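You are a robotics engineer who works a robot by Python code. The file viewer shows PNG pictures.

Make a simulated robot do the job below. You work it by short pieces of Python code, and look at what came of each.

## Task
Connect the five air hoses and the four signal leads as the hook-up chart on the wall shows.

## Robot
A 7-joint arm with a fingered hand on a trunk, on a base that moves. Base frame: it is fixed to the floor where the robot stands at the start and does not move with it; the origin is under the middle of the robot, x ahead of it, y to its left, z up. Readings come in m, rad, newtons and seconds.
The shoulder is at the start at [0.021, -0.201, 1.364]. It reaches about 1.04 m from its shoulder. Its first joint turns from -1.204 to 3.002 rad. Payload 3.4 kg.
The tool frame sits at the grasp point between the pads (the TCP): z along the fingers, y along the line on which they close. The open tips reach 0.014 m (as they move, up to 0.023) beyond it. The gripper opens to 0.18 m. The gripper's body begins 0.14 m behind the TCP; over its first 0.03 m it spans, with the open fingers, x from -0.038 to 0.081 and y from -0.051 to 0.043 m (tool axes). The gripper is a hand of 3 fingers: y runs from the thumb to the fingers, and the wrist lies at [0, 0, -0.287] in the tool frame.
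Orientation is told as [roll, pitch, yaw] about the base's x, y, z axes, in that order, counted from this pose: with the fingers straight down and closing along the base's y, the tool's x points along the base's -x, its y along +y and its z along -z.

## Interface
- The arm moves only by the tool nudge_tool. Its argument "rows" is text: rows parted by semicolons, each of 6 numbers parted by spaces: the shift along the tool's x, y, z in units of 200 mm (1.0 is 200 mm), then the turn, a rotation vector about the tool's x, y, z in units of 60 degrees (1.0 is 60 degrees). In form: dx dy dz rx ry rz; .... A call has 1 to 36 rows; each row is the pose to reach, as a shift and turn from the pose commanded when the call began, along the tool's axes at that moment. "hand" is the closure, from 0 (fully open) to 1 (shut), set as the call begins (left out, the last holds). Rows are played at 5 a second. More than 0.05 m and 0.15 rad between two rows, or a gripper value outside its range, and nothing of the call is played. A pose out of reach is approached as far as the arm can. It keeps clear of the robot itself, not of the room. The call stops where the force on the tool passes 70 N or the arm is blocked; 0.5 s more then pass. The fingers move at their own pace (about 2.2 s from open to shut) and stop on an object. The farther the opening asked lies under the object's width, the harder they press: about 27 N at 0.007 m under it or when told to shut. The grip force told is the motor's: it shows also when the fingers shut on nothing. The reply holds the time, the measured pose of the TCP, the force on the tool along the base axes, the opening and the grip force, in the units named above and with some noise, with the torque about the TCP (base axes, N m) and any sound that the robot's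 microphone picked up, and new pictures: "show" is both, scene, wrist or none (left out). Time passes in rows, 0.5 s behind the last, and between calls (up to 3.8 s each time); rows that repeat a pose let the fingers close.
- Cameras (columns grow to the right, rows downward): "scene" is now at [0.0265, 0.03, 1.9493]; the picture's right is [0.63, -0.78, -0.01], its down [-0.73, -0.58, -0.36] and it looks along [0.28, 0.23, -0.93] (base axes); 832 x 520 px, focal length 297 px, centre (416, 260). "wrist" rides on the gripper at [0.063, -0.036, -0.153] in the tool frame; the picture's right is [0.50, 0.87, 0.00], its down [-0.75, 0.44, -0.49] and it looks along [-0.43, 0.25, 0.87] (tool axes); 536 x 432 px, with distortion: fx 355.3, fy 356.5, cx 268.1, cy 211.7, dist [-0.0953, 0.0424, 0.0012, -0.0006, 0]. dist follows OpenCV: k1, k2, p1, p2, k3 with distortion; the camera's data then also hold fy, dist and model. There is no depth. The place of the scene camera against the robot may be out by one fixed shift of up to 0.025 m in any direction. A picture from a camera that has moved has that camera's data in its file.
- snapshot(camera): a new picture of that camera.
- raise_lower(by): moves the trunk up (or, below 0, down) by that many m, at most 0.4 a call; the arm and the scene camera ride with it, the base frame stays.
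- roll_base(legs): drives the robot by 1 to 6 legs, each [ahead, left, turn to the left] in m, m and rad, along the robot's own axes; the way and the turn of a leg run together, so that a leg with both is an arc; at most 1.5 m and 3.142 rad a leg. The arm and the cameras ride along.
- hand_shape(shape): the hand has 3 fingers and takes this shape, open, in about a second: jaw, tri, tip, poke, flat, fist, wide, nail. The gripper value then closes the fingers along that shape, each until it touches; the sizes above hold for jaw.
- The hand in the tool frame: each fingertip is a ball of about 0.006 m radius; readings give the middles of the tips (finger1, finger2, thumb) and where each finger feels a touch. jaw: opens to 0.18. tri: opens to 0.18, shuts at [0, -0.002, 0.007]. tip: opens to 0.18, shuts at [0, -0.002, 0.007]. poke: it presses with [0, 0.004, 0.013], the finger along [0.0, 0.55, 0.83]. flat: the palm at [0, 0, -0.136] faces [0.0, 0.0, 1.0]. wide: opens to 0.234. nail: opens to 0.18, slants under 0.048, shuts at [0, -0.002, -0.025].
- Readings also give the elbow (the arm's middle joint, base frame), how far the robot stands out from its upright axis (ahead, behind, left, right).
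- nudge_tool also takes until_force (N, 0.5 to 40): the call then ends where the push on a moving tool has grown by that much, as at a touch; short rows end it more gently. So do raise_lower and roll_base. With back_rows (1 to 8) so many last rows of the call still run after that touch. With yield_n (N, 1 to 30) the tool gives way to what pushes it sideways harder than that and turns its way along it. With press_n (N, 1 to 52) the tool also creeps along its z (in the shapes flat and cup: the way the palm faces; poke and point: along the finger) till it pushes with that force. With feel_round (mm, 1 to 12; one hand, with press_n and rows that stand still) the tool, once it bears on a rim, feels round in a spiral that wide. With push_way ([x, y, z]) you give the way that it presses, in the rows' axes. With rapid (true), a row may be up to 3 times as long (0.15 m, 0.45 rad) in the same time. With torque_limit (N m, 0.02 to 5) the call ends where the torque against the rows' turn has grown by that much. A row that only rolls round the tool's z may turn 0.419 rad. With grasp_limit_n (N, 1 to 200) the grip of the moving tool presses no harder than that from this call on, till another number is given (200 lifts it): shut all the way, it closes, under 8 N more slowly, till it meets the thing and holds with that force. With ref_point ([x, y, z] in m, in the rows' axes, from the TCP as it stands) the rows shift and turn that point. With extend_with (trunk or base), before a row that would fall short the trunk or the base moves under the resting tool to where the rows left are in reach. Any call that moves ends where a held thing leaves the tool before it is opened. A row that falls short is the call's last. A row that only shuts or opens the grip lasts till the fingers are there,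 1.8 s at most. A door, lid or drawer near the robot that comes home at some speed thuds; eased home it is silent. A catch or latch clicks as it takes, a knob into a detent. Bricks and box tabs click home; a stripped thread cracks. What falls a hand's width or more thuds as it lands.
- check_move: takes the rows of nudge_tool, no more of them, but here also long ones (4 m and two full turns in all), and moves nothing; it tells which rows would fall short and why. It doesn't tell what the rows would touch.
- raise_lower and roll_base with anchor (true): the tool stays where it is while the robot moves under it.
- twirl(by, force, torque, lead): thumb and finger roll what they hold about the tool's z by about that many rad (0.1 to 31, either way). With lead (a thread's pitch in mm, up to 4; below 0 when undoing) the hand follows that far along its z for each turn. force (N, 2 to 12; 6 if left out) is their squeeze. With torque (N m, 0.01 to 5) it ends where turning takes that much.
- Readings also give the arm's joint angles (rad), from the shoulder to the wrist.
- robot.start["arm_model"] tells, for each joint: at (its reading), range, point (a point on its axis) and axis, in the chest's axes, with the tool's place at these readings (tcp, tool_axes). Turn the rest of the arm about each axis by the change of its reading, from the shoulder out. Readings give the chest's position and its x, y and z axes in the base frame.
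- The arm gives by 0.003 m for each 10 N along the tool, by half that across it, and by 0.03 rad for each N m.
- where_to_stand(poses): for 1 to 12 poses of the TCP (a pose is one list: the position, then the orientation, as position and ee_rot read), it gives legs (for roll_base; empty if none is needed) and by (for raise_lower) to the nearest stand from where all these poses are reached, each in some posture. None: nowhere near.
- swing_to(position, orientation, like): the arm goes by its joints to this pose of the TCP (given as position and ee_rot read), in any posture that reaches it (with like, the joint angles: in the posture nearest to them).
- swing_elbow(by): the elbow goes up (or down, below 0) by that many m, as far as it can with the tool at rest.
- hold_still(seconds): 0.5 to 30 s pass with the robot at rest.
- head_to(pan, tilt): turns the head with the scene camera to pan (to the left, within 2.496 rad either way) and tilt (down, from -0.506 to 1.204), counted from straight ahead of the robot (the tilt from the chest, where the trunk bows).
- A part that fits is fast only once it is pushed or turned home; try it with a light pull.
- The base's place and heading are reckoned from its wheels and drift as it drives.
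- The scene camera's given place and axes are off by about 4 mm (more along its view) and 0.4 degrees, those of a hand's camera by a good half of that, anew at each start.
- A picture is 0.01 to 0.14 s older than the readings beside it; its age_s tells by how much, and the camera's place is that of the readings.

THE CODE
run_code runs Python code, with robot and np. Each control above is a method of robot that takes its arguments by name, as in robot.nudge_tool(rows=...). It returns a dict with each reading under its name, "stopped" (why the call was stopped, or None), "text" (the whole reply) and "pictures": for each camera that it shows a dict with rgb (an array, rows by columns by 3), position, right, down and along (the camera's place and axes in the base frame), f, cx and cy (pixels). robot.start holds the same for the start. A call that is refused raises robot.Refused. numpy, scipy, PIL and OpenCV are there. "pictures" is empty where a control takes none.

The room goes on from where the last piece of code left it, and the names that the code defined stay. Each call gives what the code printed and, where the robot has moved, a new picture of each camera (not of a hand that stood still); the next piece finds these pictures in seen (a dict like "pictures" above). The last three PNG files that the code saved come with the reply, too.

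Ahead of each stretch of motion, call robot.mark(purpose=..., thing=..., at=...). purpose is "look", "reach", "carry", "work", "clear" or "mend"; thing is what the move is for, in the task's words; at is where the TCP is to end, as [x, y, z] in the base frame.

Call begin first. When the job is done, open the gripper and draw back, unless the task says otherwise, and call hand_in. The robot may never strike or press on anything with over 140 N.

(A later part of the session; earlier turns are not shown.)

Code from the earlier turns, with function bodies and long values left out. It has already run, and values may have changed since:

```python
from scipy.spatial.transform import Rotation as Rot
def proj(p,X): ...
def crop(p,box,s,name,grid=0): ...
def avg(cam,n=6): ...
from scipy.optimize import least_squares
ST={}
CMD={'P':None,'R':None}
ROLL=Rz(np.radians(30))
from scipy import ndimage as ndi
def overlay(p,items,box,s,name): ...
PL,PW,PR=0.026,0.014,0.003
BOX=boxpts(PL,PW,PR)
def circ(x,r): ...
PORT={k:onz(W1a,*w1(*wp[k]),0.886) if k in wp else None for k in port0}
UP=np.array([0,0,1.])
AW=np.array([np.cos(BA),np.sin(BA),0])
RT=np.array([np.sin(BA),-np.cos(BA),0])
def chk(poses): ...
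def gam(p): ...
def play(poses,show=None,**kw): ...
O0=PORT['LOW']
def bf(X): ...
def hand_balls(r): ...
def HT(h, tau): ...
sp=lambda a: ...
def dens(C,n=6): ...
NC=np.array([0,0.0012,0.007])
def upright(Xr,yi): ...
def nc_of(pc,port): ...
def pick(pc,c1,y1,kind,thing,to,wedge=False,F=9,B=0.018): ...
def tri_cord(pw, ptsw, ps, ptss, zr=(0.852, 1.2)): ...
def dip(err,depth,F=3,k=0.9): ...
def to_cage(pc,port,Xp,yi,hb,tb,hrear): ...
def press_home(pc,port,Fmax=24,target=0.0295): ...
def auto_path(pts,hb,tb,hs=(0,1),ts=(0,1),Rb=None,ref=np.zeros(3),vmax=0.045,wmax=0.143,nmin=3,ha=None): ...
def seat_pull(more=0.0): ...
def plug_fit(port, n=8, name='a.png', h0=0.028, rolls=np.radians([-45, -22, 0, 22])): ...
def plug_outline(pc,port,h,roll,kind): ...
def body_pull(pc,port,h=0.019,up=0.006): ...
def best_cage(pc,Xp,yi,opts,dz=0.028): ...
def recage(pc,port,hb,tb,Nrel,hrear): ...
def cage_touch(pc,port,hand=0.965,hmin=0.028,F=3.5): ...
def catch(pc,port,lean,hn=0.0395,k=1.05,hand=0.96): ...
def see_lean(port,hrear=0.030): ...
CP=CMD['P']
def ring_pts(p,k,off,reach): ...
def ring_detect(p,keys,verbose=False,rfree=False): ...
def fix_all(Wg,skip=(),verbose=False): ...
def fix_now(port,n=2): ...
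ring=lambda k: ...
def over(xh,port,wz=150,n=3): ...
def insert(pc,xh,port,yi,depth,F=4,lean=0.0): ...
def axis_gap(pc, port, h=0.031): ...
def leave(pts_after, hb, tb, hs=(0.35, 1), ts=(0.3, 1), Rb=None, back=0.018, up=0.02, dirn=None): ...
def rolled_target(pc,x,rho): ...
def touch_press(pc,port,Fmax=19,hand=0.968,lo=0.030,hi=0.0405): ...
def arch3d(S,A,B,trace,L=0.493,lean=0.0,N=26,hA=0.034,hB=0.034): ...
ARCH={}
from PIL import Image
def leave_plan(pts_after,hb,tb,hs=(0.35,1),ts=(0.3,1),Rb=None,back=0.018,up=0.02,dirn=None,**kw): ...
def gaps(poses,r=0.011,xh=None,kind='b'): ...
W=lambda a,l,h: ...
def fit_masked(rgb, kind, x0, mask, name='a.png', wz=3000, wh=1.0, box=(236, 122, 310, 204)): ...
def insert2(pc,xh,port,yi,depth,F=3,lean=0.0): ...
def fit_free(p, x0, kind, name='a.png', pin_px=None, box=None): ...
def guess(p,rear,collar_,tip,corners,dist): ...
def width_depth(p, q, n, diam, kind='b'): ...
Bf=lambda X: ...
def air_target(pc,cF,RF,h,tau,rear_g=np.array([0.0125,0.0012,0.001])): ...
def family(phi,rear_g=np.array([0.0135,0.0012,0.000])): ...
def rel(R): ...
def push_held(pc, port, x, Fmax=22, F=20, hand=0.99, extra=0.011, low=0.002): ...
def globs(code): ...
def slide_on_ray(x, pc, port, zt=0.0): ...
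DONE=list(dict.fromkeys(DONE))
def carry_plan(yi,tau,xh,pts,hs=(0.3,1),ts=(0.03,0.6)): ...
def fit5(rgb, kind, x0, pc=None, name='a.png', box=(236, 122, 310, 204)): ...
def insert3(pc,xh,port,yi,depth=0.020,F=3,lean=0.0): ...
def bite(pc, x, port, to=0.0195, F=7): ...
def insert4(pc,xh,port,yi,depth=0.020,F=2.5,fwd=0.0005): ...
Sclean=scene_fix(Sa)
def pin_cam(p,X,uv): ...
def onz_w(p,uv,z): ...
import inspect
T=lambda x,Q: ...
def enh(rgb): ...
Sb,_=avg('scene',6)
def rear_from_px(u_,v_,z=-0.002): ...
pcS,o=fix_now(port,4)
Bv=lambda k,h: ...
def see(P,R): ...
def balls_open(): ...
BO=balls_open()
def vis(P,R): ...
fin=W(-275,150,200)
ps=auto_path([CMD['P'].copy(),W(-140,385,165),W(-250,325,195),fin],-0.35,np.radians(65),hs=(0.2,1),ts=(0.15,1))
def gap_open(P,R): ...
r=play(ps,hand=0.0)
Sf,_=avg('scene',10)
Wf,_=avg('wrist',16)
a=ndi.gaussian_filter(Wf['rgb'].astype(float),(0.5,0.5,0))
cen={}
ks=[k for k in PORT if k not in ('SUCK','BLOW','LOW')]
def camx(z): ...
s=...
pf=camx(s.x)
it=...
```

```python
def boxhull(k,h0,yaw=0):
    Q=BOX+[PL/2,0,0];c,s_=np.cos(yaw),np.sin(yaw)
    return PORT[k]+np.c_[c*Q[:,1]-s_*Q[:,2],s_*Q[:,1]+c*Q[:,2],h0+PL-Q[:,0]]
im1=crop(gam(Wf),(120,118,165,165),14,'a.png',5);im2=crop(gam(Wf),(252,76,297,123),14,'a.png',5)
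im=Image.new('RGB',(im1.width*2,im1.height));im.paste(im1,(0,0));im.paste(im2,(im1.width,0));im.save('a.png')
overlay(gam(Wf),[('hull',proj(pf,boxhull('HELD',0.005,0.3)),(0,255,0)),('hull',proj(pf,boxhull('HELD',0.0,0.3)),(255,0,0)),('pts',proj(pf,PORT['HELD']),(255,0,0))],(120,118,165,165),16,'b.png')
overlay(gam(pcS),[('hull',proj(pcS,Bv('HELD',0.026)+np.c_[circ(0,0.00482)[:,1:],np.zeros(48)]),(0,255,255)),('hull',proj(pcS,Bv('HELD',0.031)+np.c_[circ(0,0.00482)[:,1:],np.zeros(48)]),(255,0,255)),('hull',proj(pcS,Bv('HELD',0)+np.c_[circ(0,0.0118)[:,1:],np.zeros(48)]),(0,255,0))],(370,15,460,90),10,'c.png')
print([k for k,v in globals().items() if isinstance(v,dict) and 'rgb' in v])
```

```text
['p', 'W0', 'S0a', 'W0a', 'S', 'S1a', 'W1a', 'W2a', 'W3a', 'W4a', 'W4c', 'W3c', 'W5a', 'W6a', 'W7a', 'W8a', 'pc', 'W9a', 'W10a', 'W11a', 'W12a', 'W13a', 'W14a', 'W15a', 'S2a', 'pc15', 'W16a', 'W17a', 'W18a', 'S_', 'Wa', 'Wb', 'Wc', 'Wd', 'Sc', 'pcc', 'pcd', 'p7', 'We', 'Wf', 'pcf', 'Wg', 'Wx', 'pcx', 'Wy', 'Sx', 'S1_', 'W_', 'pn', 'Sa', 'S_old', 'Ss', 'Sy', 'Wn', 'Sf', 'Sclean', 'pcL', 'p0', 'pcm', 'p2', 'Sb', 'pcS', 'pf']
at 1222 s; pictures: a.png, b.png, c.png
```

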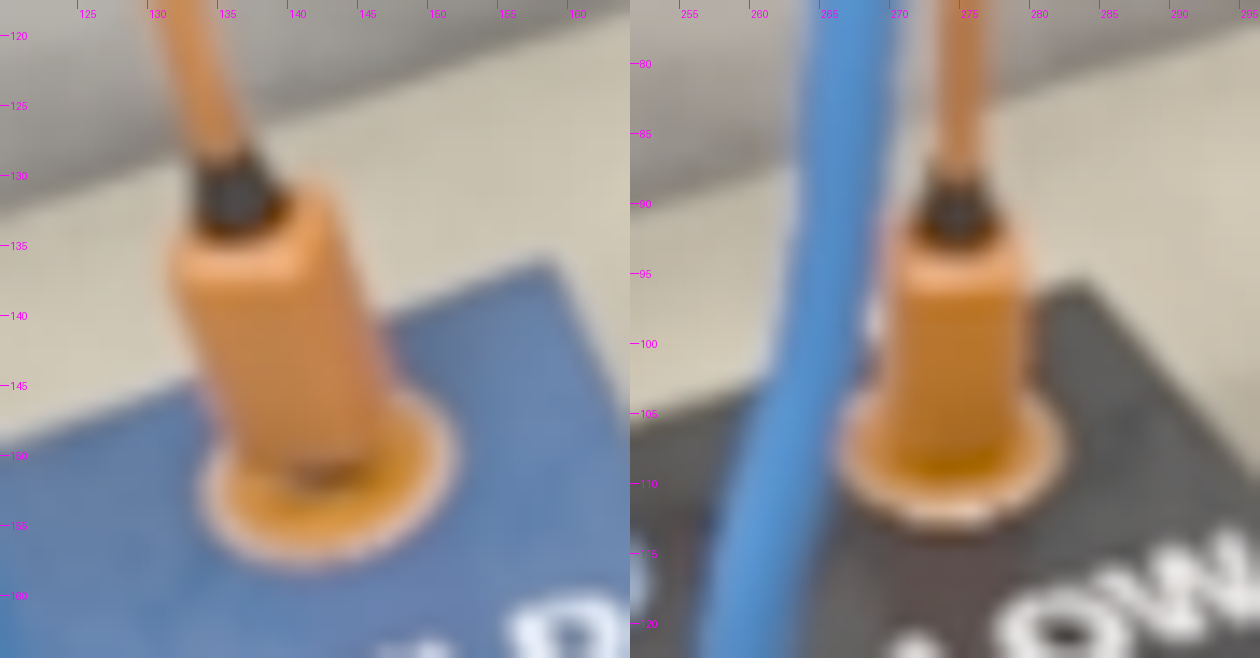

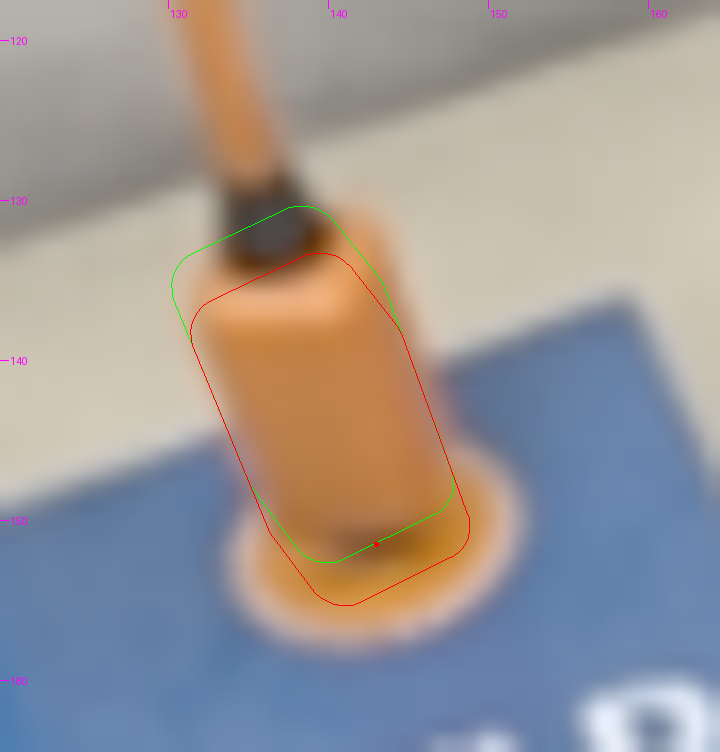

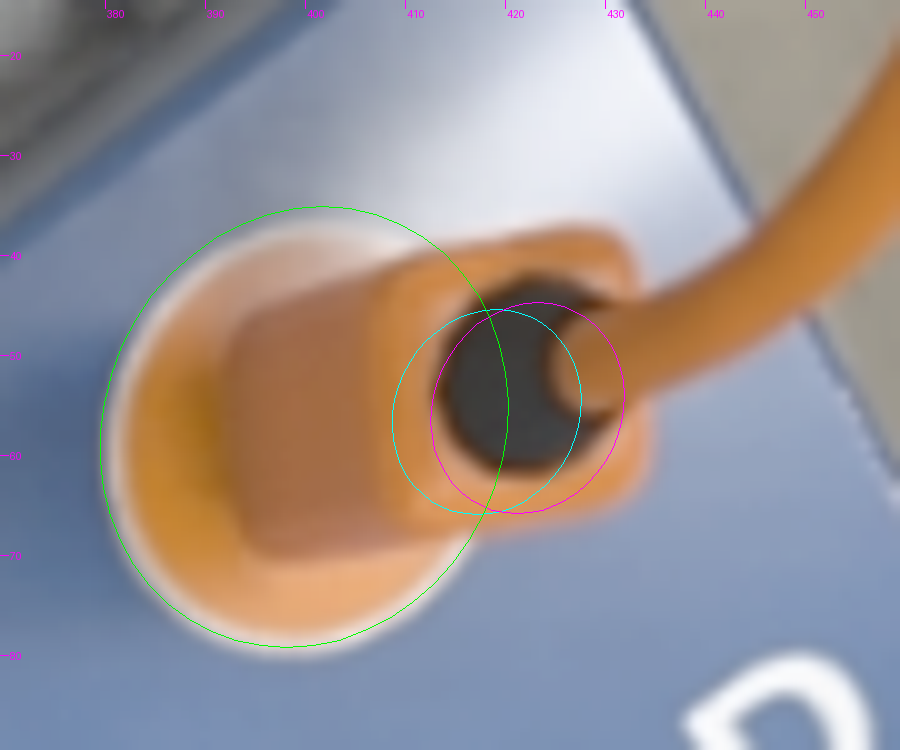

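```python
DONE.remove('HELD')
cols={'V1':(255,0,0),'V2':(0,255,0),'V3':(255,255,0),'V4':(255,0,255),'V5':(0,255,255)}
overlay(Wf,[('line',proj(pf,np.array(C)),cols[k]) for k,C in ARCH.items()],(0,0,460,270),3,'a.png')
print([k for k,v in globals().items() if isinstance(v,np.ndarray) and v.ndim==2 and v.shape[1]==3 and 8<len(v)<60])
crop(Sclean,(330,160,510,275),7,'b.png',10);print(Sclean['position'],Sf['position'],Sb['position'])
crop(Sf,(345,175,425,250),12,'c.png',5)
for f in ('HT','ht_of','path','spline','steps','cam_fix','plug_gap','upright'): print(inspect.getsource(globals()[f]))
print(NC,ROLL)
```

```text
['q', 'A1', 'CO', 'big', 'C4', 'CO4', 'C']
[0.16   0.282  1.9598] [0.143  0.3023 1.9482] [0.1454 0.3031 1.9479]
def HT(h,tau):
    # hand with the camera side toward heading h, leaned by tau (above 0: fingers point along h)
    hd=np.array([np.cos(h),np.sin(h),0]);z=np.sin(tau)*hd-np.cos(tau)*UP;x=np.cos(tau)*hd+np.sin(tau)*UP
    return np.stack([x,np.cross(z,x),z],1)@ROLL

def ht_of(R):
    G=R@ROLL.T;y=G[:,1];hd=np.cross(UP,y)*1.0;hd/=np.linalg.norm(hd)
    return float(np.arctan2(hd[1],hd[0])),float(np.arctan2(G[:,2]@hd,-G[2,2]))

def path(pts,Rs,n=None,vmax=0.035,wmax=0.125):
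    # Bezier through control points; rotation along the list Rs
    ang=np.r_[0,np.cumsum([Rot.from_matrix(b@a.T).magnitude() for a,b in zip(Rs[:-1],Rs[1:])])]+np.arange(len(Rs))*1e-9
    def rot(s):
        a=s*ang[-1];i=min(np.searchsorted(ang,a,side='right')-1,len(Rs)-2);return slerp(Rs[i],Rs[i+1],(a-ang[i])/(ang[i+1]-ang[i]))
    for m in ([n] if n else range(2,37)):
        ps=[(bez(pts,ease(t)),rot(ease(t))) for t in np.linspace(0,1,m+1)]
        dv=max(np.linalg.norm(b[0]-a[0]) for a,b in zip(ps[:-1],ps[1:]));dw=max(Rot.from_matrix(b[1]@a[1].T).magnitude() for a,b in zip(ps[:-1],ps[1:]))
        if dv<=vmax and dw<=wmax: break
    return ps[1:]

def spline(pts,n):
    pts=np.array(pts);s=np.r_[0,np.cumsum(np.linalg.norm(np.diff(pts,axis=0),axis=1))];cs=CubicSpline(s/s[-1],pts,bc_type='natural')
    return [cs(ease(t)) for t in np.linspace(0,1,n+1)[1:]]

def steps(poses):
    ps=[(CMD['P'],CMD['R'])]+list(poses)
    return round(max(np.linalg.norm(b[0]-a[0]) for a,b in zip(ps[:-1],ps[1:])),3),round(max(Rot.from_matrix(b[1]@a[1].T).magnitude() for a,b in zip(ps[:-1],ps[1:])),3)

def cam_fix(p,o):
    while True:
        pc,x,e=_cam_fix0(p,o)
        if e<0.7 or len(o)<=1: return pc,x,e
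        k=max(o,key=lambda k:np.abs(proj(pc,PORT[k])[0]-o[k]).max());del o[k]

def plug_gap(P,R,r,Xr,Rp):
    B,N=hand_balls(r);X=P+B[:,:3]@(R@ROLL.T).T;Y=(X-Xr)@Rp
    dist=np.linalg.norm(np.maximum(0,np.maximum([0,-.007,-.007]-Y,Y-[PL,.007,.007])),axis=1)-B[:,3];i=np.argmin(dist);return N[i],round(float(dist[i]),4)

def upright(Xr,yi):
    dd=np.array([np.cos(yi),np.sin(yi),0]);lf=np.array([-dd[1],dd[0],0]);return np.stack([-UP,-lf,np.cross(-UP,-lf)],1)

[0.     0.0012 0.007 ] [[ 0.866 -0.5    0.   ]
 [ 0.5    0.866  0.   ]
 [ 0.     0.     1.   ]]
at 1222 s; pictures: a.png, b.png, c.png
```

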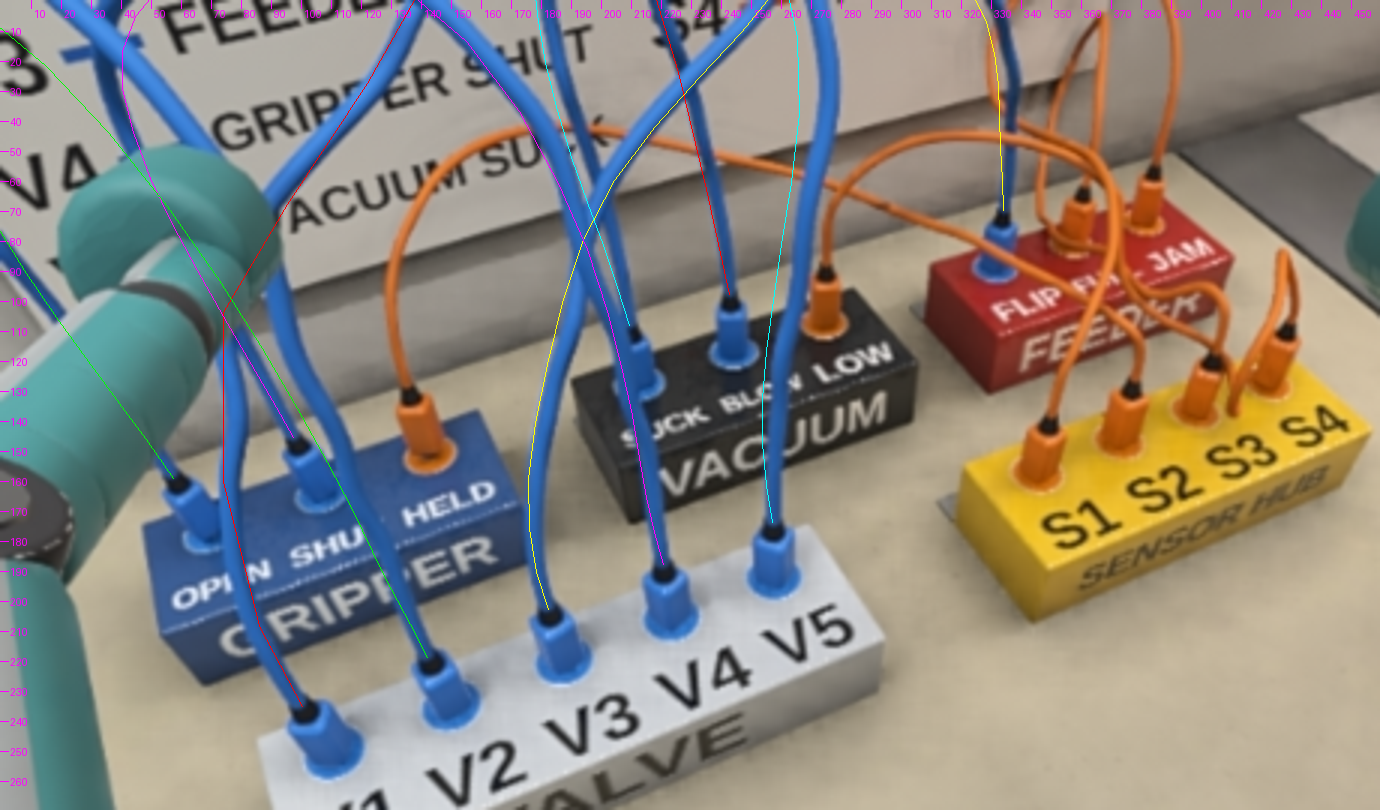

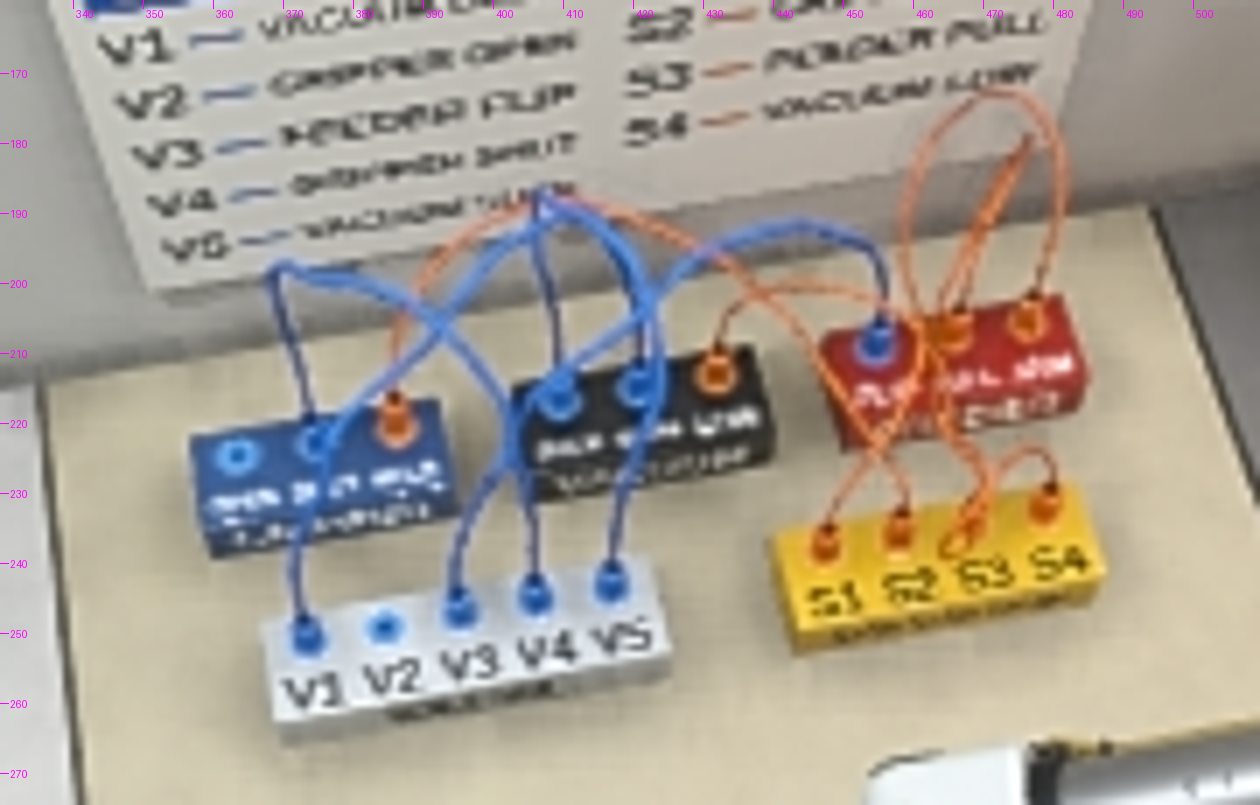

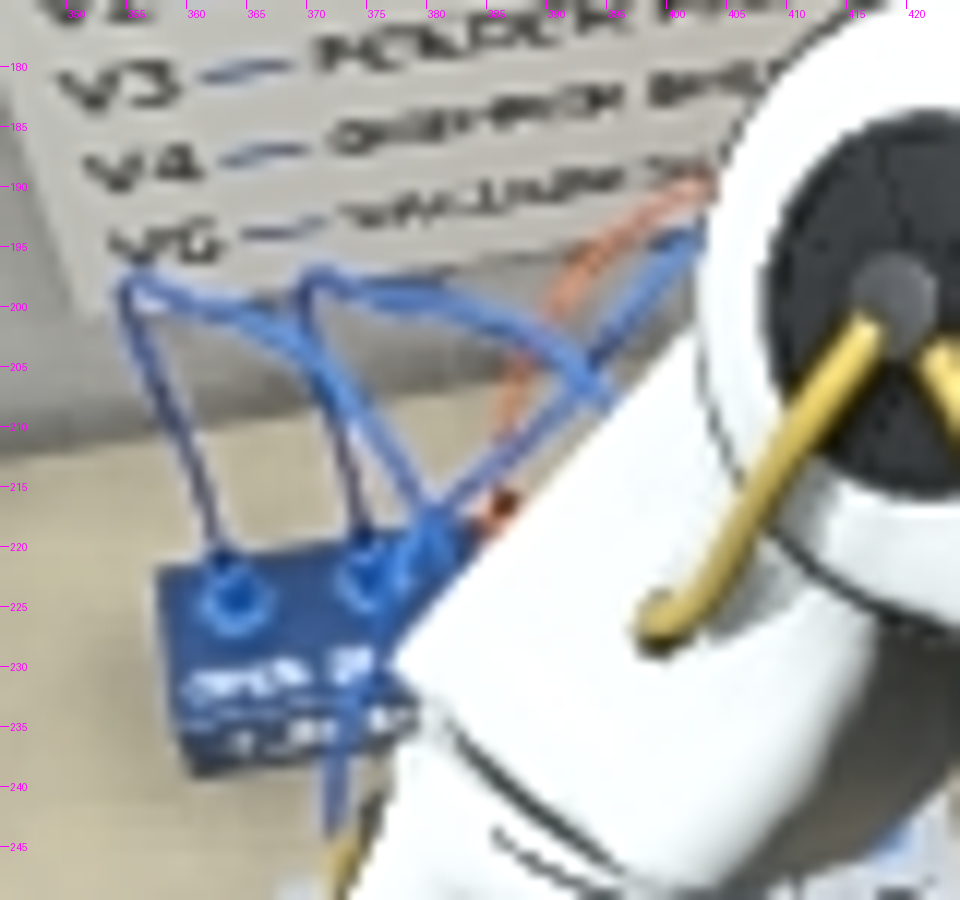

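```python
def arch2v(views,A,Bk,L,X0,hA=0.034,hB=0.034,wl=0.0005):
    a,b=PORT[A]+hA*UP,PORT[Bk]+hB*UP;N=len(X0)-1;l=L/N
    def f(x):
        X=np.r_[[a],x.reshape(-1,3),[b]];out=[]
        for S_,tr,sg in views:
            U=dens(proj(S_,X),10);out.append(np.linalg.norm(U[:,None]-np.array(tr,float)[None],axis=2).min(0)/sg)
        seg=np.diff(X,axis=0);T_=np.r_[[UP*l],seg,[-UP*l]]/l
        return np.r_[np.concatenate(out),(np.linalg.norm(seg,axis=1)-l)/wl,(np.diff(T_,axis=0)/0.2).ravel()]
    s=least_squares(f,X0[1:-1].ravel(),x_scale=1e-3,max_nfev=80);return np.r_[[a],s.x.reshape(-1,3),[b]],s.cost
trW=[(136,128),(132.5,115),(130,100),(131,85),(137,70),(146,57),(158,48),(172,43.5),(190,42.5),(205,44),(220,48),(245,53.5),(280,62.5),(300,70),(320,77),(340,87),(360,98),(372,106),(378,112),(379.5,118),(377.5,126)]
trS=[(386,209),(388,202),(392,196),(398,191),(404,188.5),(411,188),(418,190),(425,192.5),(431,196),(437,201),(443,206.5),(448,213),(453,220),(457,226),(459,230)]
t=np.linspace(0,1,27);a_,b_=PORT['HELD']+0.039*UP,PORT['S2']+0.034*UP
X0=a_+np.outer((1-np.cos(np.pi*t))/2,b_-a_)+np.outer(np.sin(np.pi*t),0.10*UP+0.09*AW)
for L in (0.44,0.47,0.493):
    CL,c=arch2v([(pf,trW,1.0),(Sclean,trS,0.6)],'HELD','S2',L,X0,hA=0.039);print(L,c)
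print((np.array([bf(c) for c in CL])*1000-[0,0,891.7]).round().astype(int).tolist())
Sfc=dict(Sf);Sfc['position']=Sf['position']+(Sclean['position']-Sb['position'])
print(proj(Sfc,PORT['OPEN']),proj(Sfc,PORT['JAM']))
trW2=[(56,155),(45,141),(20,103),(2,80),(143,218),(133,198),(122,172),(112,145),(98,118),(92,95),(62,43),(40,20),(20,2)]
trS2=[(362.5,220),(360,212),(357,205),(355,198.5),(360,200),(366,201.5),(371,205),(376,212),(380,218)]
C2,c=arch2v([(pf,trW2,1.5),(Sfc,trS2,0.6)],'V2','OPEN',0.493,np.array(ARCH['V2']));print(c)
print((np.array([bf(c) for c in C2])*1000-[0,0,891.7]).round().astype(int).tolist())
for k in ('V4','V1'): print(k,(np.array([bf(c) for c in ARCH[k]])*1000-[0,0,891.7]).round().astype(int).tolist())
overlay(Wf,[('line',proj(pf,CL),(255,0,0)),('line',proj(pf,C2),(0,255,0))],(0,0,460,270),3,'a.png')
overlay(Sfc,[('line',proj(Sfc,CL),(255,0,0)),('line',proj(Sfc,C2),(0,255,0)),('line',proj(Sfc,ARCH['V4']),(255,0,255)),('line',proj(Sfc,ARCH['V1']),(255,255,0))],(345,175,425,250),12,'b.png')
```

```text
0.44 78.38636171632828
0.47 33.24083111920423
0.493 27.304144271554698
[[0, 195, 39], [5, 191, 57], [15, 187, 72], [29, 178, 82], [42, 167, 88], [56, 154, 92], [67, 138, 92], [75, 121, 91], [81, 104, 87], [85, 86, 81], [86, 68, 74], [83, 51, 66], [78, 34, 60], [70, 18, 55], [59, 3, 51], [46, -10, 50], [30, -21, 51], [13, -30, 52], [-4, -37, 54], [-22, -43, 57], [-40, -48, 60], [-58, -53, 63], [-76, -58, 64], [-94, -64, 64], [-111, -72, 62], [-125, -80, 52], [-130, -80, 34]]
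[[362.8819 224.4896]] [[475.7629 205.9129]]
19.594058954483497
[[-130, 222, 34], [-130, 222, 53], [-130, 221, 72], [-129, 220, 91], [-128, 219, 110], [-126, 218, 129], [-123, 219, 147], [-119, 218, 166], [-113, 215, 184], [-105, 216, 201], [-95, 223, 216], [-83, 231, 228], [-70, 241, 236], [-57, 255, 238], [-46, 270, 234], [-34, 282, 226], [-23, 291, 215], [-12, 297, 200], [-3, 298, 183], [3, 297, 165], [7, 295, 147], [8, 293, 128], [8, 292, 109], [6, 290, 90], [3, 290, 72], [1, 291, 53], [0, 291, 34]]
V4 [[-130, 134, 34], [-130, 136, 53], [-130, 136, 72], [-131, 137, 91], [-131, 137, 110], [-131, 137, 129], [-129, 138, 148], [-126, 140, 166], [-121, 143, 184], [-114, 148, 201], [-104, 155, 216], [-92, 164, 227], [-79, 177, 232], [-66, 190, 232], [-54, 204, 227], [-41, 216, 218], [-29, 226, 208], [-17, 234, 196], [-6, 240, 181], [2, 244, 165], [8, 246, 147], [11, 247, 128], [11, 247, 109], [9, 246, 90], [6, 245, 71], [2, 244, 53], [0, 243, 34]]
V1 [[0, 48, 34], [1, 55, 88], [-3, 64, 141], [-10, 75, 184], [-21, 97, 205], [-35, 123, 213], [-59, 157, 209], [-75, 177, 198], [-91, 207, 181], [-102, 232, 164], [-115, 252, 122], [-127, 263, 75], [-130, 266, 34]]
at 1222 s; pictures: a.png, b.png
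```

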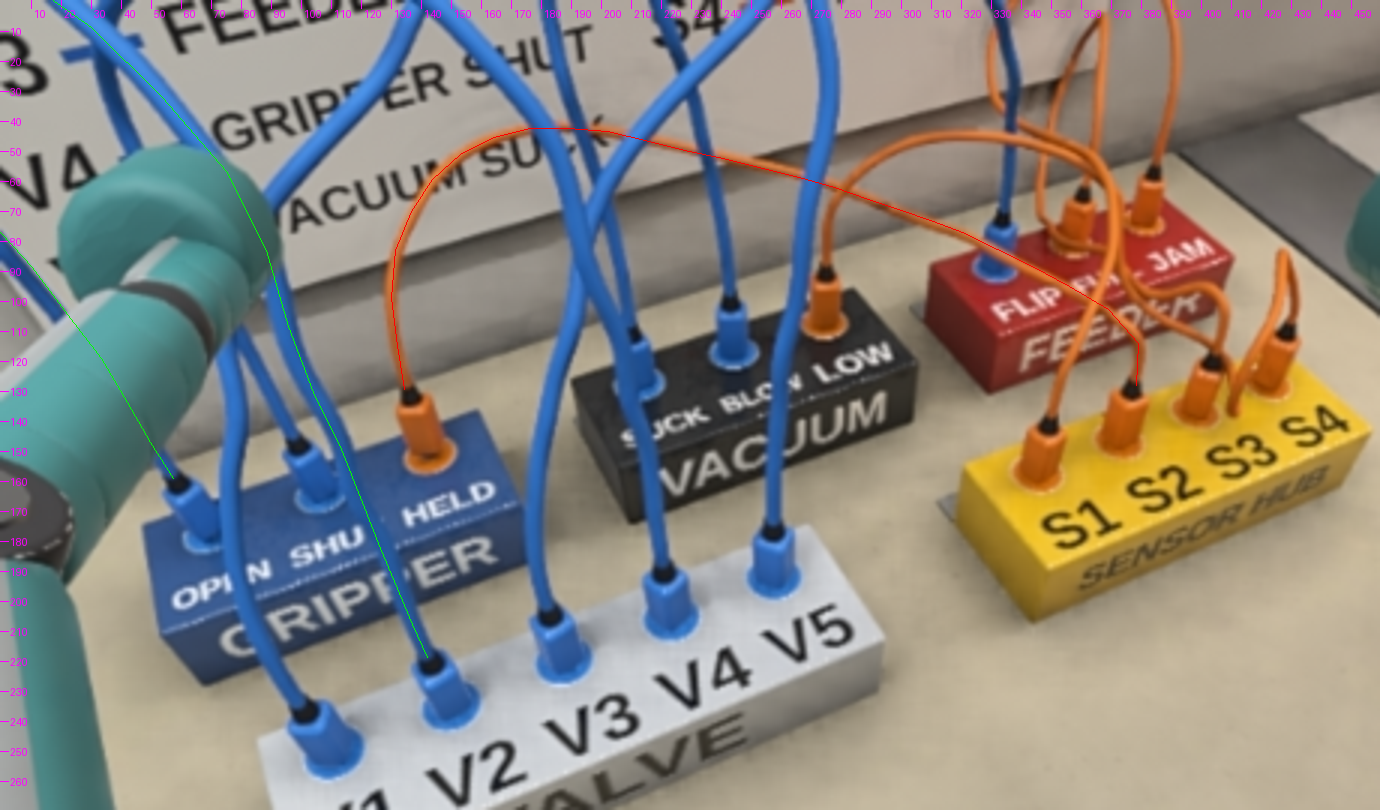

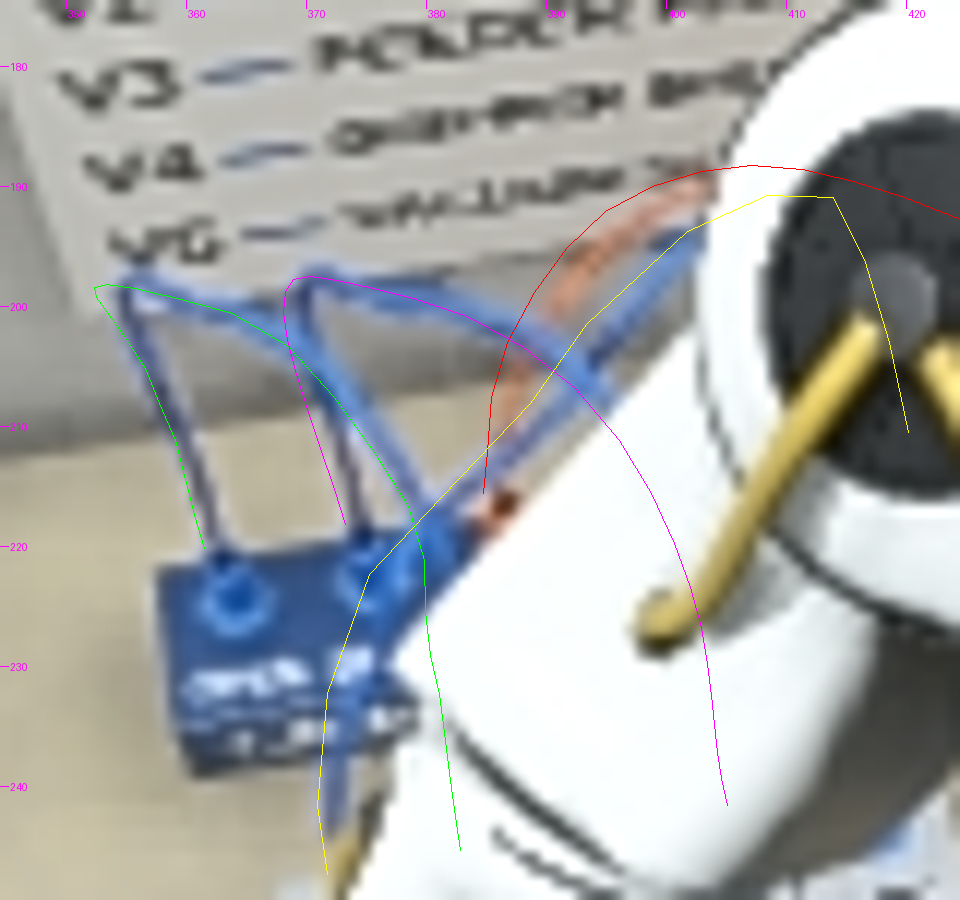

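```python
ARCH['V2']=C2;port='HELD'
HO={k:dens(np.array(C),6) for k,C in ARCH.items()};LD=dens(CL,6)
def balls2(r):
    B,N=hand_balls(r);B=B.copy();N=list(N)
    ex=[[0.045,0,-0.165,0.010],[0.058,0,-0.163,0.010],[0,0,-0.185,0.046],[0,0,-0.24,0.05]]
    return np.r_[B,ex],N+['stalk','stalk','palm','palm']
def Rh(h,tx,ty):
    hd=np.array([np.cos(h),np.sin(h),0]);return Rot.from_rotvec(hd*ty).as_matrix()@HT(h,tx)
def clr(Nw,R,r,lead_from=0,names=False):
    G=R@ROLL.T;P=Nw-G@NC;B,N=balls2(r);X=P+B[:,:3]@G.T;out={}
    for k,C in HO.items():
        D=np.linalg.norm(X[:,None]-C[None],axis=2).min(1)-B[:,3]-0.003;out[k]=(D.min(),N[D.argmin()])
    D=0.097-(X-O0)@AW-B[:,3];out['wall']=(D.min(),N[D.argmin()])
    D=np.linalg.norm(X[:,None]-LD[None,lead_from:],axis=2).min(1)-B[:,3]-0.0023;out['lead']=(D.min(),N[D.argmin()])
    if names: return ' | '.join('%s %s %d'%(k,v[1],v[0]*1000) for k,v in out.items())
    return np.array([v[0] for v in out.values()])
res=[]
for h in np.arange(-1.4,-0.29,0.1):
    for tx in (-9,-6,-3,0,3,6):
        for ty in (-9,-6,-3,0,3,6,9):
            if np.hypot(tx,ty)>9.1: continue
            R=Rh(h,np.radians(tx),np.radians(ty))
            c1=clr(PORT[port]+0.044*UP,R,0.0194);c2=clr(PORT[port]+0.030*UP,R,0.009,10)
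            res.append((round(min(c1[:-1].min(),c2[:-1].min())*1000,1),round(c1[-1]*1000,1),round(c2[-1]*1000,1),round(h,2),tx,ty))
res.sort(reverse=True)
for t in res[:25]: print(t)
print()
for t in [t for t in res if t[1]>5][:12]: print(t, clr(PORT[port]+0.044*UP,Rh(t[3],np.radians(t[4]),np.radians(t[5])),0.0194,names=True))
```

```text
(np.float64(14.6), np.float64(8.3), np.float64(10.8), np.float64(-0.8), -9, 0)
(np.float64(13.9), np.float64(8.2), np.float64(10.2), np.float64(-0.9), -9, 0)
(np.float64(12.1), np.float64(7.9), np.float64(7.7), np.float64(-1.0), -9, 0)
(np.float64(11.8), np.float64(7.7), np.float64(10.5), np.float64(-0.6), -6, 3)
(np.float64(11.3), np.float64(8.1), np.float64(9.7), np.float64(-0.7), -6, 3)
(np.float64(10.9), np.float64(7.9), np.float64(11.5), np.float64(-0.7), -9, 0)
(np.float64(10.7), np.float64(7.7), np.float64(10.1), np.float64(-0.5), -6, 6)
(np.float64(10.5), np.float64(7.8), np.float64(8.9), np.float64(-0.8), -6, 3)
(np.float64(10.3), np.float64(8.2), np.float64(10.3), np.float64(-0.8), -6, 0)
(np.float64(10.0), np.float64(7.8), np.float64(11.0), np.float64(-0.7), -6, 0)
(np.float64(9.9), np.float64(8.0), np.float64(9.6), np.float64(-0.9), -6, 0)
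(np.float64(9.8), np.float64(7.3), np.float64(11.4), np.float64(-0.5), -6, 3)
(np.float64(9.7), np.float64(7.0), np.float64(7.9), np.float64(-0.9), -6, 3)
(np.float64(9.5), np.float64(7.4), np.float64(11.9), np.float64(-0.6), -6, 0)
(np.float64(8.8), np.float64(7.3), np.float64(7.7), np.float64(-1.0), -6, 0)
(np.float64(8.6), np.float64(7.3), np.float64(11.0), np.float64(-0.4), -6, 6)
(np.float64(8.5), np.float64(6.8), np.float64(11.5), np.float64(-0.3), -3, 6)
(np.float64(8.3), np.float64(8.0), np.float64(9.2), np.float64(-0.6), -6, 6)
(np.float64(8.3), np.float64(7.4), np.float64(12.4), np.float64(-0.7), -6, -3)
(np.float64(7.4), np.float64(7.2), np.float64(10.6), np.float64(-0.4), -3, 6)
(np.float64(7.2), np.float64(7.8), np.float64(11.6), np.float64(-0.8), -6, -3)
(np.float64(6.6), np.float64(8.2), np.float64(10.9), np.float64(-0.9), -6, -3)
(np.float64(6.2), np.float64(7.5), np.float64(9.6), np.float64(-0.5), -3, 6)
(np.float64(6.0), np.float64(7.7), np.float64(8.4), np.float64(-0.7), -6, 6)
(np.float64(5.2), np.float64(5.6), np.float64(3.7), np.float64(-1.1), -9, 0)

(np.float64(14.6), np.float64(8.3), np.float64(10.8), np.float64(-0.8), -9, 0) V3 f1 prox 78 | V1 palm 23 | V5 palm 20 | V4 f2 prox 15 | V2 f2 mid 56 | wall wrist 14 | lead f1 thimble 8
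(np.float64(13.9), np.float64(8.2), np.float64(10.2), np.float64(-0.9), -9, 0) V3 f1 prox 72 | V1 palm 20 | V5 palm 18 | V4 f2 prox 13 | V2 f2 mid 51 | wall th mid 17 | lead th thimble 8
(np.float64(12.1), np.float64(7.9), np.float64(7.7), np.float64(-1.0), -9, 0) V3 f1 prox 67 | V1 palm 18 | V5 palm 17 | V4 f2 prox 12 | V2 f2 mid 47 | wall th mid 18 | lead th thimble 7
(np.float64(11.8), np.float64(7.7), np.float64(10.5), np.float64(-0.6), -6, 3) V3 palm 78 | V1 palm 18 | V5 f1 mid 21 | V4 palm 11 | V2 palm 53 | wall camera 15 | lead f1 thimble 7
(np.float64(11.3), np.float64(8.1), np.float64(9.7), np.float64(-0.7), -6, 3) V3 palm 76 | V1 palm 16 | V5 palm 21 | V4 palm 11 | V2 palm 52 | wall th mid 22 | lead f1 thimble 8
(np.float64(10.9), np.float64(7.9), np.float64(11.5), np.float64(-0.7), -9, 0) V3 f1 prox 84 | V1 palm 26 | V5 f1 prox 22 | V4 f2 prox 16 | V2 f2 mid 60 | wall camera 10 | lead f1 thimble 7
(np.float64(10.7), np.float64(7.7), np.float64(10.1), np.float64(-0.5), -6, 6) V3 palm 72 | V1 palm 11 | V5 f1 mid 15 | V4 palm 14 | V2 palm 55 | wall camera 14 | lead f1 thimble 7
(np.float64(10.5), np.float64(7.8), np.float64(8.9), np.float64(-0.8), -6, 3) V3 f1 prox 71 | V1 palm 14 | V5 palm 20 | V4 palm 10 | V2 palm 51 | wall th mid 22 | lead th thimble 7
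(np.float64(10.3), np.float64(8.2), np.float64(10.3), np.float64(-0.8), -6, 0) V3 f1 prox 75 | V1 palm 23 | V5 palm 26 | V4 palm 10 | V2 palm 53 | wall th mid 19 | lead f1 thimble 8
(np.float64(10.0), np.float64(7.8), np.float64(11.0), np.float64(-0.7), -6, 0) V3 f1 prox 80 | V1 palm 24 | V5 f1 mid 26 | V4 palm 10 | V2 palm 53 | wall camera 16 | lead f1 thimble 7
(np.float64(9.9), np.float64(8.0), np.float64(9.6), np.float64(-0.9), -6, 0) V3 f1 prox 70 | V1 palm 21 | V5 palm 25 | V4 f2 prox 9 | V2 f2 mid 49 | wall th mid 19 | lead th thimble 7
(np.float64(9.8), np.float64(7.3), np.float64(11.4), np.float64(-0.5), -6, 3) V3 palm 79 | V1 palm 19 | V5 f1 mid 15 | V4 palm 12 | V2 palm 54 | wall camera 9 | lead f1 thimble 7
at 1222 s; pictures: none, as the robot has not moved
```

```python
from scipy.optimize import minimize
HS=np.array([0.270,0.24,0.21,0.18,0.15,0.12,0.095,0.075,0.058,0.046])
LF=-RT
def pose_of(v,hh): return PORT[port]+v[0]*0.01*AW+v[1]*0.01*LF+hh*UP,Rh(v[2],v[3]*0.1,v[4]*0.1)
want=np.array([0.012]*5+[0.020,0.007])
def resid(z):
    V=z.reshape(len(HS),5);out=[]
    for i,(v,hh) in enumerate(zip(V,HS)):
        Nw,R=pose_of(v,hh);out.append(np.maximum(0,want-clr(Nw,R,0.0194))*1000*np.array([1,1,1,1,1,1.5,1.5]))
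        if i<len(HS)-1:
            Nw,R=pose_of((v+V[i+1])/2,(hh+HS[i+1])/2);out.append(np.maximum(0,want-clr(Nw,R,0.0194))*1000*np.array([1,1,1,1,1,1.5,1.5]))
    out+=[V[-1,:2]*100,(np.diff(V,2,axis=0)*[2,2,25,5,5]).ravel(),(np.diff(V,axis=0)*[.5,.5,8,2,2]).ravel(),V[-1,3:]*3,(V[-1]-V[-2])*[4,4,20,5,5]]
    return np.concatenate(out)
sols=[]
for h0 in (-1.0,-0.7,-0.3,0.1):
    V0=np.tile([1.0,-1.5,h0,0,0],(len(HS),1));V0[-2:,:2]=0
    s=least_squares(resid,V0.ravel(),max_nfev=25,diff_step=1e-3,x_scale=np.tile([1,1,.2,.5,.5],len(HS)));sols.append(s)
    print(h0,round(s.cost,1));V=s.x.reshape(-1,5)
    for v,hh in zip(V,HS): print(int(hh*1000),(v*[10,10,1,5.73,5.73]).round(2),clr(*pose_of(v,hh),0.0194,names=True))
am=robot.start['arm_model'];print(am)
```

```text
-1.0 470.6
270 [  0.57 -26.53  -1.82  -4.66  -3.63] V3 f1 thimble 122 | V1 f1 thimble 60 | V5 th thimble 63 | V4 f1 thimble 54 | V2 f1 thimble 85 | wall wrist 31 | lead th thimble 173
240 [  7.01 -29.44  -1.69  -6.56  -2.73] V3 f1 thimble 103 | V1 f1 thimble 36 | V5 f1 thimble 45 | V4 f1 thimble 48 | V2 f2 thimble 84 | wall wrist 28 | lead th thimble 141
210 [ 10.19 -29.18  -1.53  -7.92  -1.98] V3 f1 thimble 87 | V1 f1 thimble 20 | V5 f1 thimble 31 | V4 f2 thimble 43 | V2 f2 thimble 80 | wall th mid 22 | lead th thimble 111
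180 [  4.89 -17.77  -1.29  -8.09  -1.99] V3 f1 mid 77 | V1 f1 mid 10 | V5 f1 mid 22 | V4 f2 thimble 21 | V2 f2 mid 54 | wall th mid 18 | lead th thimble 82
150 [-8.3  15.69 -0.98 -7.78 -2.88] V3 f1 mid 75 | V1 f1 mid 8 | V5 f1 mid 36 | V4 f2 mid 0 | V2 f2 mid 8 | wall wrist 19 | lead th thimble 65
120 [-5.98 26.53 -0.84 -9.07 -0.43] V3 f1 mid 71 | V1 f1 prox 20 | V5 f1 prox 41 | V4 th thimble 10 | V2 f2 prox 12 | wall wrist 19 | lead f1 thimble 48
95 [  1.62   0.25  -0.73 -11.02   5.5 ] V3 f1 mid 69 | V1 f1 prox 18 | V5 f1 prox 9 | V4 f2 prox 0 | V2 f2 prox 48 | wall camera 18 | lead th thimble 14
75 [ 3.3   0.94 -0.67 -9.41  8.04] V3 f1 prox 75 | V1 palm 13 | V5 f1 prox 12 | V4 f2 prox 13 | V2 f2 prox 57 | wall camera 19 | lead th thimble 6
58 [ 2.11  0.7  -0.63 -7.37  6.51] V3 palm 76 | V1 palm 11 | V5 palm 15 | V4 f2 prox 17 | V2 palm 56 | wall camera 19 | lead f1 thimble 5
46 [ 0.01  0.   -0.63 -5.84  4.81] V3 palm 73 | V1 palm 12 | V5 palm 18 | V4 palm 11 | V2 palm 53 | wall camera 21 | lead th thimble 7
-0.7 566.7
270 [  3.15 -37.13  -0.78  -2.41   1.11] V3 f1 thimble 116 | V1 f1 thimble 56 | V5 f1 thimble 48 | V4 f2 thimble 57 | V2 f2 thimble 82 | wall th mid 20 | lead th nose 173
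240 [  2.52 -35.4   -0.77  -3.95   2.57] V3 f1 thimble 99 | V1 f1 thimble 32 | V5 f1 thimble 29 | V4 f2 thimble 40 | V2 f2 thimble 68 | wall th mid 21 | lead th nose 144
210 [  3.34 -29.85  -0.75  -5.09   4.18] V3 f1 thimble 87 | V1 f1 thimble 19 | V5 f1 thimble 17 | V4 f2 thimble 25 | V2 f2 mid 55 | wall th mid 20 | lead th nose 115
180 [  8.   -14.48  -0.72  -5.12   5.87] V3 f1 mid 83 | V1 f1 mid 19 | V5 f1 mid 11 | V4 f2 mid 11 | V2 f2 mid 35 | wall th mid 18 | lead th nose 87
150 [ 4.31 14.02 -0.62 -2.35  7.89] V3 f1 mid 82 | V1 f1 mid 15 | V5 f1 mid 20 | V4 f2 mid 1 | V2 f2 mid 7 | wall th mid 27 | lead f1 thimble 63
120 [-9.9  19.51 -0.46  0.6  11.19] V3 f1 mid 67 | V1 f1 prox 11 | V5 f1 prox 29 | V4 f2 prox 7 | V2 f2 prox 6 | wall camera 47 | lead f1 thimble 43
95 [-4.28  1.28 -0.34 -1.55 12.88] V3 f2 mid 69 | V1 palm 11 | V5 f1 prox 9 | V4 f2 prox 3 | V2 f2 prox 35 | wall camera 29 | lead f1 thimble 18
75 [ 0.88  0.33 -0.42 -3.66  9.24] V3 f2 mid 75 | V1 palm 10 | V5 f1 prox 12 | V4 f2 prox 13 | V2 palm 50 | wall camera 19 | lead f1 thimble 7
58 [ 0.67  0.51 -0.55 -4.97  6.11] V3 palm 76 | V1 palm 11 | V5 f1 mid 19 | V4 palm 11 | V2 palm 50 | wall camera 19 | lead th thimble 6
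46 [ 0.01 -0.   -0.62 -5.74  4.29] V3 palm 74 | V1 palm 13 | V5 palm 20 | V4 palm 11 | V2 palm 52 | wall camera 20 | lead f1 thimble 7
-0.3 82.4
270 [48.57 -1.3   0.24 23.43 30.73] V3 f2 mid 141 | V1 f2 mid 83 | V5 f2 mid 85 | V4 f2 thimble 68 | V2 f2 thimble 89 | wall camera 20 | lead f1 thimble 165
240 [45.64  2.01  0.21 21.8  29.76] V3 f2 mid 121 | V1 f2 mid 60 | V5 f2 mid 71 | V4 f2 mid 47 | V2 f2 mid 76 | wall camera 20 | lead f1 thimble 136
210 [42.14  5.41  0.19 19.89 28.59] V3 f2 mid 102 | V1 f2 mid 38 | V5 f2 prox 61 | V4 f2 mid 25 | V2 f2 mid 63 | wall camera 20 | lead f1 thimble 107
180 [37.3   8.84  0.15 17.34 26.98] V3 f2 mid 87 | V1 f2 mid 19 | V5 f1 mid 45 | V4 f2 mid 11 | V2 f2 mid 53 | wall camera 19 | lead f1 thimble 79
150 [30.02 12.26  0.1  13.67 24.55] V3 f2 mid 76 | V1 f2 prox 12 | V5 f1 prox 28 | V4 f2 prox 11 | V2 f2 mid 47 | wall camera 19 | lead f1 thimble 51
120 [18.74 14.15  0.02  8.38 20.91] V3 f2 mid 68 | V1 f2 prox 11 | V5 f1 prox 15 | V4 f2 prox 11 | V2 f2 mid 44 | wall camera 19 | lead f1 thimble 25
95 [ 4.73 11.15 -0.12  1.84 15.71] V3 f2 mid 65 | V1 f2 prox 13 | V5 f1 mid 9 | V4 f2 prox 9 | V2 f2 prox 41 | wall camera 19 | lead f1 thimble 8
75 [-2.39  3.08 -0.36 -3.51  9.4 ] V3 f2 mid 72 | V1 palm 10 | V5 f1 mid 13 | V4 palm 11 | V2 palm 46 | wall camera 19 | lead f1 thimble 6
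58 [-0.81  1.52 -0.56 -5.74  5.56] V3 palm 77 | V1 palm 12 | V5 palm 20 | V4 palm 11 | V2 palm 50 | wall camera 19 | lead th thimble 6
46 [ 0.    0.01 -0.67 -6.17  3.11] V3 palm 77 | V1 palm 16 | V5 palm 21 | V4 palm 12 | V2 palm 53 | wall camera 20 | lead f1 thimble 7
0.1 459.0
270 [ 7.39 -6.7   0.06  8.4   6.96] V3 f2 thimble 135 | V1 f2 thimble 69 | V5 f1 thimble 76 | V4 f2 thimble 46 | V2 f2 thimble 67 | wall camera 25 | lead f1 nose 174
240 [ 17.08 -14.02   0.04  10.39   6.73] V3 f2 thimble 118 | V1 f2 thimble 51 | V5 f1 thimble 58 | V4 f2 thimble 35 | V2 f2 thimble 66 | wall camera 22 | lead f1 nose 143
210 [ 25.86 -20.48   0.02  12.36   6.33] V3 f2 thimble 104 | V1 f2 mid 39 | V5 f1 thimble 44 | V4 f2 mid 26 | V2 f2 mid 61 | wall camera 20 | lead f1 nose 112
180 [ 31.43 -24.08   0.    13.99   5.57] V3 f2 mid 89 | V1 f2 mid 21 | V5 f1 thimble 34 | V4 f2 mid 11 | V2 f2 mid 54 | wall camera 19 | lead f1 nose 82
150 [ 32.37 -22.12  -0.01  14.33   4.3 ] V3 f2 mid 75 | V1 f2 mid 11 | V5 f1 mid 28 | V4 f2 prox 11 | V2 f2 prox 52 | wall camera 19 | lead f1 nose 53
120 [ 26.97 -18.37   0.01  12.89   2.98] V3 f2 mid 62 | V1 f2 prox 12 | V5 f1 mid 18 | V4 f2 prox 11 | V2 f2 prox 51 | wall camera 19 | lead f1 nose 25
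95 [ 17.65 -16.15   0.07  10.03   2.47] V3 f2 mid 51 | V1 f2 prox 10 | V5 f1 mid 11 | V4 palm 11 | V2 palm 42 | wall camera 19 | lead f1 thimble 8
75 [  8.4  -14.13   0.14   6.46   3.69] V3 f2 mid 41 | V1 palm 7 | V5 f1 mid 9 | V4 palm 7 | V2 palm 43 | wall camera 17 | lead f1 thimble 5
58 [ 3.61 -6.48  0.09  3.86  5.8 ] V3 f2 mid 44 | V1 palm 3 | V5 f1 mid 10 | V4 palm 4 | V2 palm 43 | wall camera 14 | lead f1 thimble 6
46 [ 0.02 -0.05 -0.02  1.67  7.7 ] V3 f2 mid 48 | V1 palm 3 | V5 f1 mid 11 | V4 palm 4 | V2 palm 43 | wall camera 14 | lead f1 thimble 5
{'at': [-0.34016, 1.8017, 0.42412, 2.12058, -1.35176, 1.52088, 2.20313], 'range': [[-1.15192, 2.96706], [-0.40143, 2.56563], [-2.56563, 2.56563], [0.03491, 2.51327], [-2.86234, 2.86234], [-2.00713, 2.00713], [-3.00197, 3.00197]], 'point': [[0.0179, -0.1183, 0.0013], [0.0179, -0.1933, 0.0017], [0.0267, -0.3055, 0.0272], [0.079, -0.5643, 0.0893], [0.1895, -0.5224, 0.0907], [0.3452, -0.3267, 0.0773], [0.3454, -0.3272, 0.0224]], 'axis': [[0.0, -1.0, 0.0057], [-0.9432, 0.0019, 0.3322], [0.076, -0.9722, 0.2214], [-0.0934, 0.2141, 0.9723], [0.8067, 0.5887, -0.0521], [-0.5899, 0.8074, -0.011], [0.0047, -0.0101, -0.9999]], 'slides': [False, False, False, False, False, False, False], 'tcp': [0.3465, -0.3296, -0.2098], 'tool_axes': [[-1.0, 0.0014, -0.0047], [0.0014, 0.9999, -0.0101], [0.0047, -0.0101, -0.9999]]}
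at 1222 s; pictures: none, as the robot has not moved
```

```python
def fk_all(q,chest=None):
    pts=np.array(am['point'],float);ax=np.array(am['axis'],float);ax/=np.linalg.norm(ax,axis=1)[:,None];tcp=np.array(am['tcp'],float);TA=np.array(am['tool_axes'],float)
    for i in range(7):
        Rr=Rot.from_rotvec(ax[i]*(q[i]-am['at'][i])).as_matrix()
        pts[i+1:]=(pts[i+1:]-pts[i])@Rr.T+pts[i];ax[i+1:]=ax[i+1:]@Rr.T;tcp=Rr@(tcp-pts[i])+pts[i];TA=TA@Rr.T
    return pts@CA+CP,ax@CA,tcp@CA+CP,(TA@CA).T
CP=np.array([0.0996,0.3116,1.3593]);CA=np.array([[0.992,0.1264,-0.0056],[-0.1264,0.992,0.0014],[0.0058,-0.0007,1.0]])
q0=np.array(ST['q']);pts,ax,tcp,TA=fk_all(q0);print(tcp,ST['P'],Rot.from_matrix(TA@ST['R'].T).magnitude())
def wrist_frame(pts,ax):
    t=(pts[5]-pts[4])@ax[4];e=pts[4]+t*ax[4];return e,ax[4]*np.sign(t),(e-pts[5])/np.linalg.norm(e-pts[5])
e,f_,s_=wrist_frame(pts,ax);print(np.linalg.norm(e-pts[5]))
u_=np.cross(f_,s_)
cube=np.array([e+a*f_+b*s_+c*u_ for a in (-0.04,0.04) for b in (-0.033,0.04) for c in (-0.04,0.04)])
z_=TA[:,2];w_=np.cross(z_,s_)
cube2=np.array([pts[5]+a*z_+b*s_+c*w_ for a in (-0.04,0.055) for b in (-0.04,0.033) for c in (-0.04,0.04)])
overlay(Sfc,[('line',proj(Sfc,np.r_[pts[:5],[e],pts[5:],[tcp]]),(255,0,0)),('hull',proj(Sfc,cube),(0,255,0)),('hull',proj(Sfc,cube2),(0,128,255)),('pts',proj(Sfc,np.r_[[e],pts[5:]]),(255,0,0))],(320,230,450,360),8,'a.png')
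```

```text
[0.5493 0.2892 1.0946] [0.5506 0.2851 1.0924] 0.006462777318864374
0.06630588252675439
at 1222 s; pictures: a.png
```

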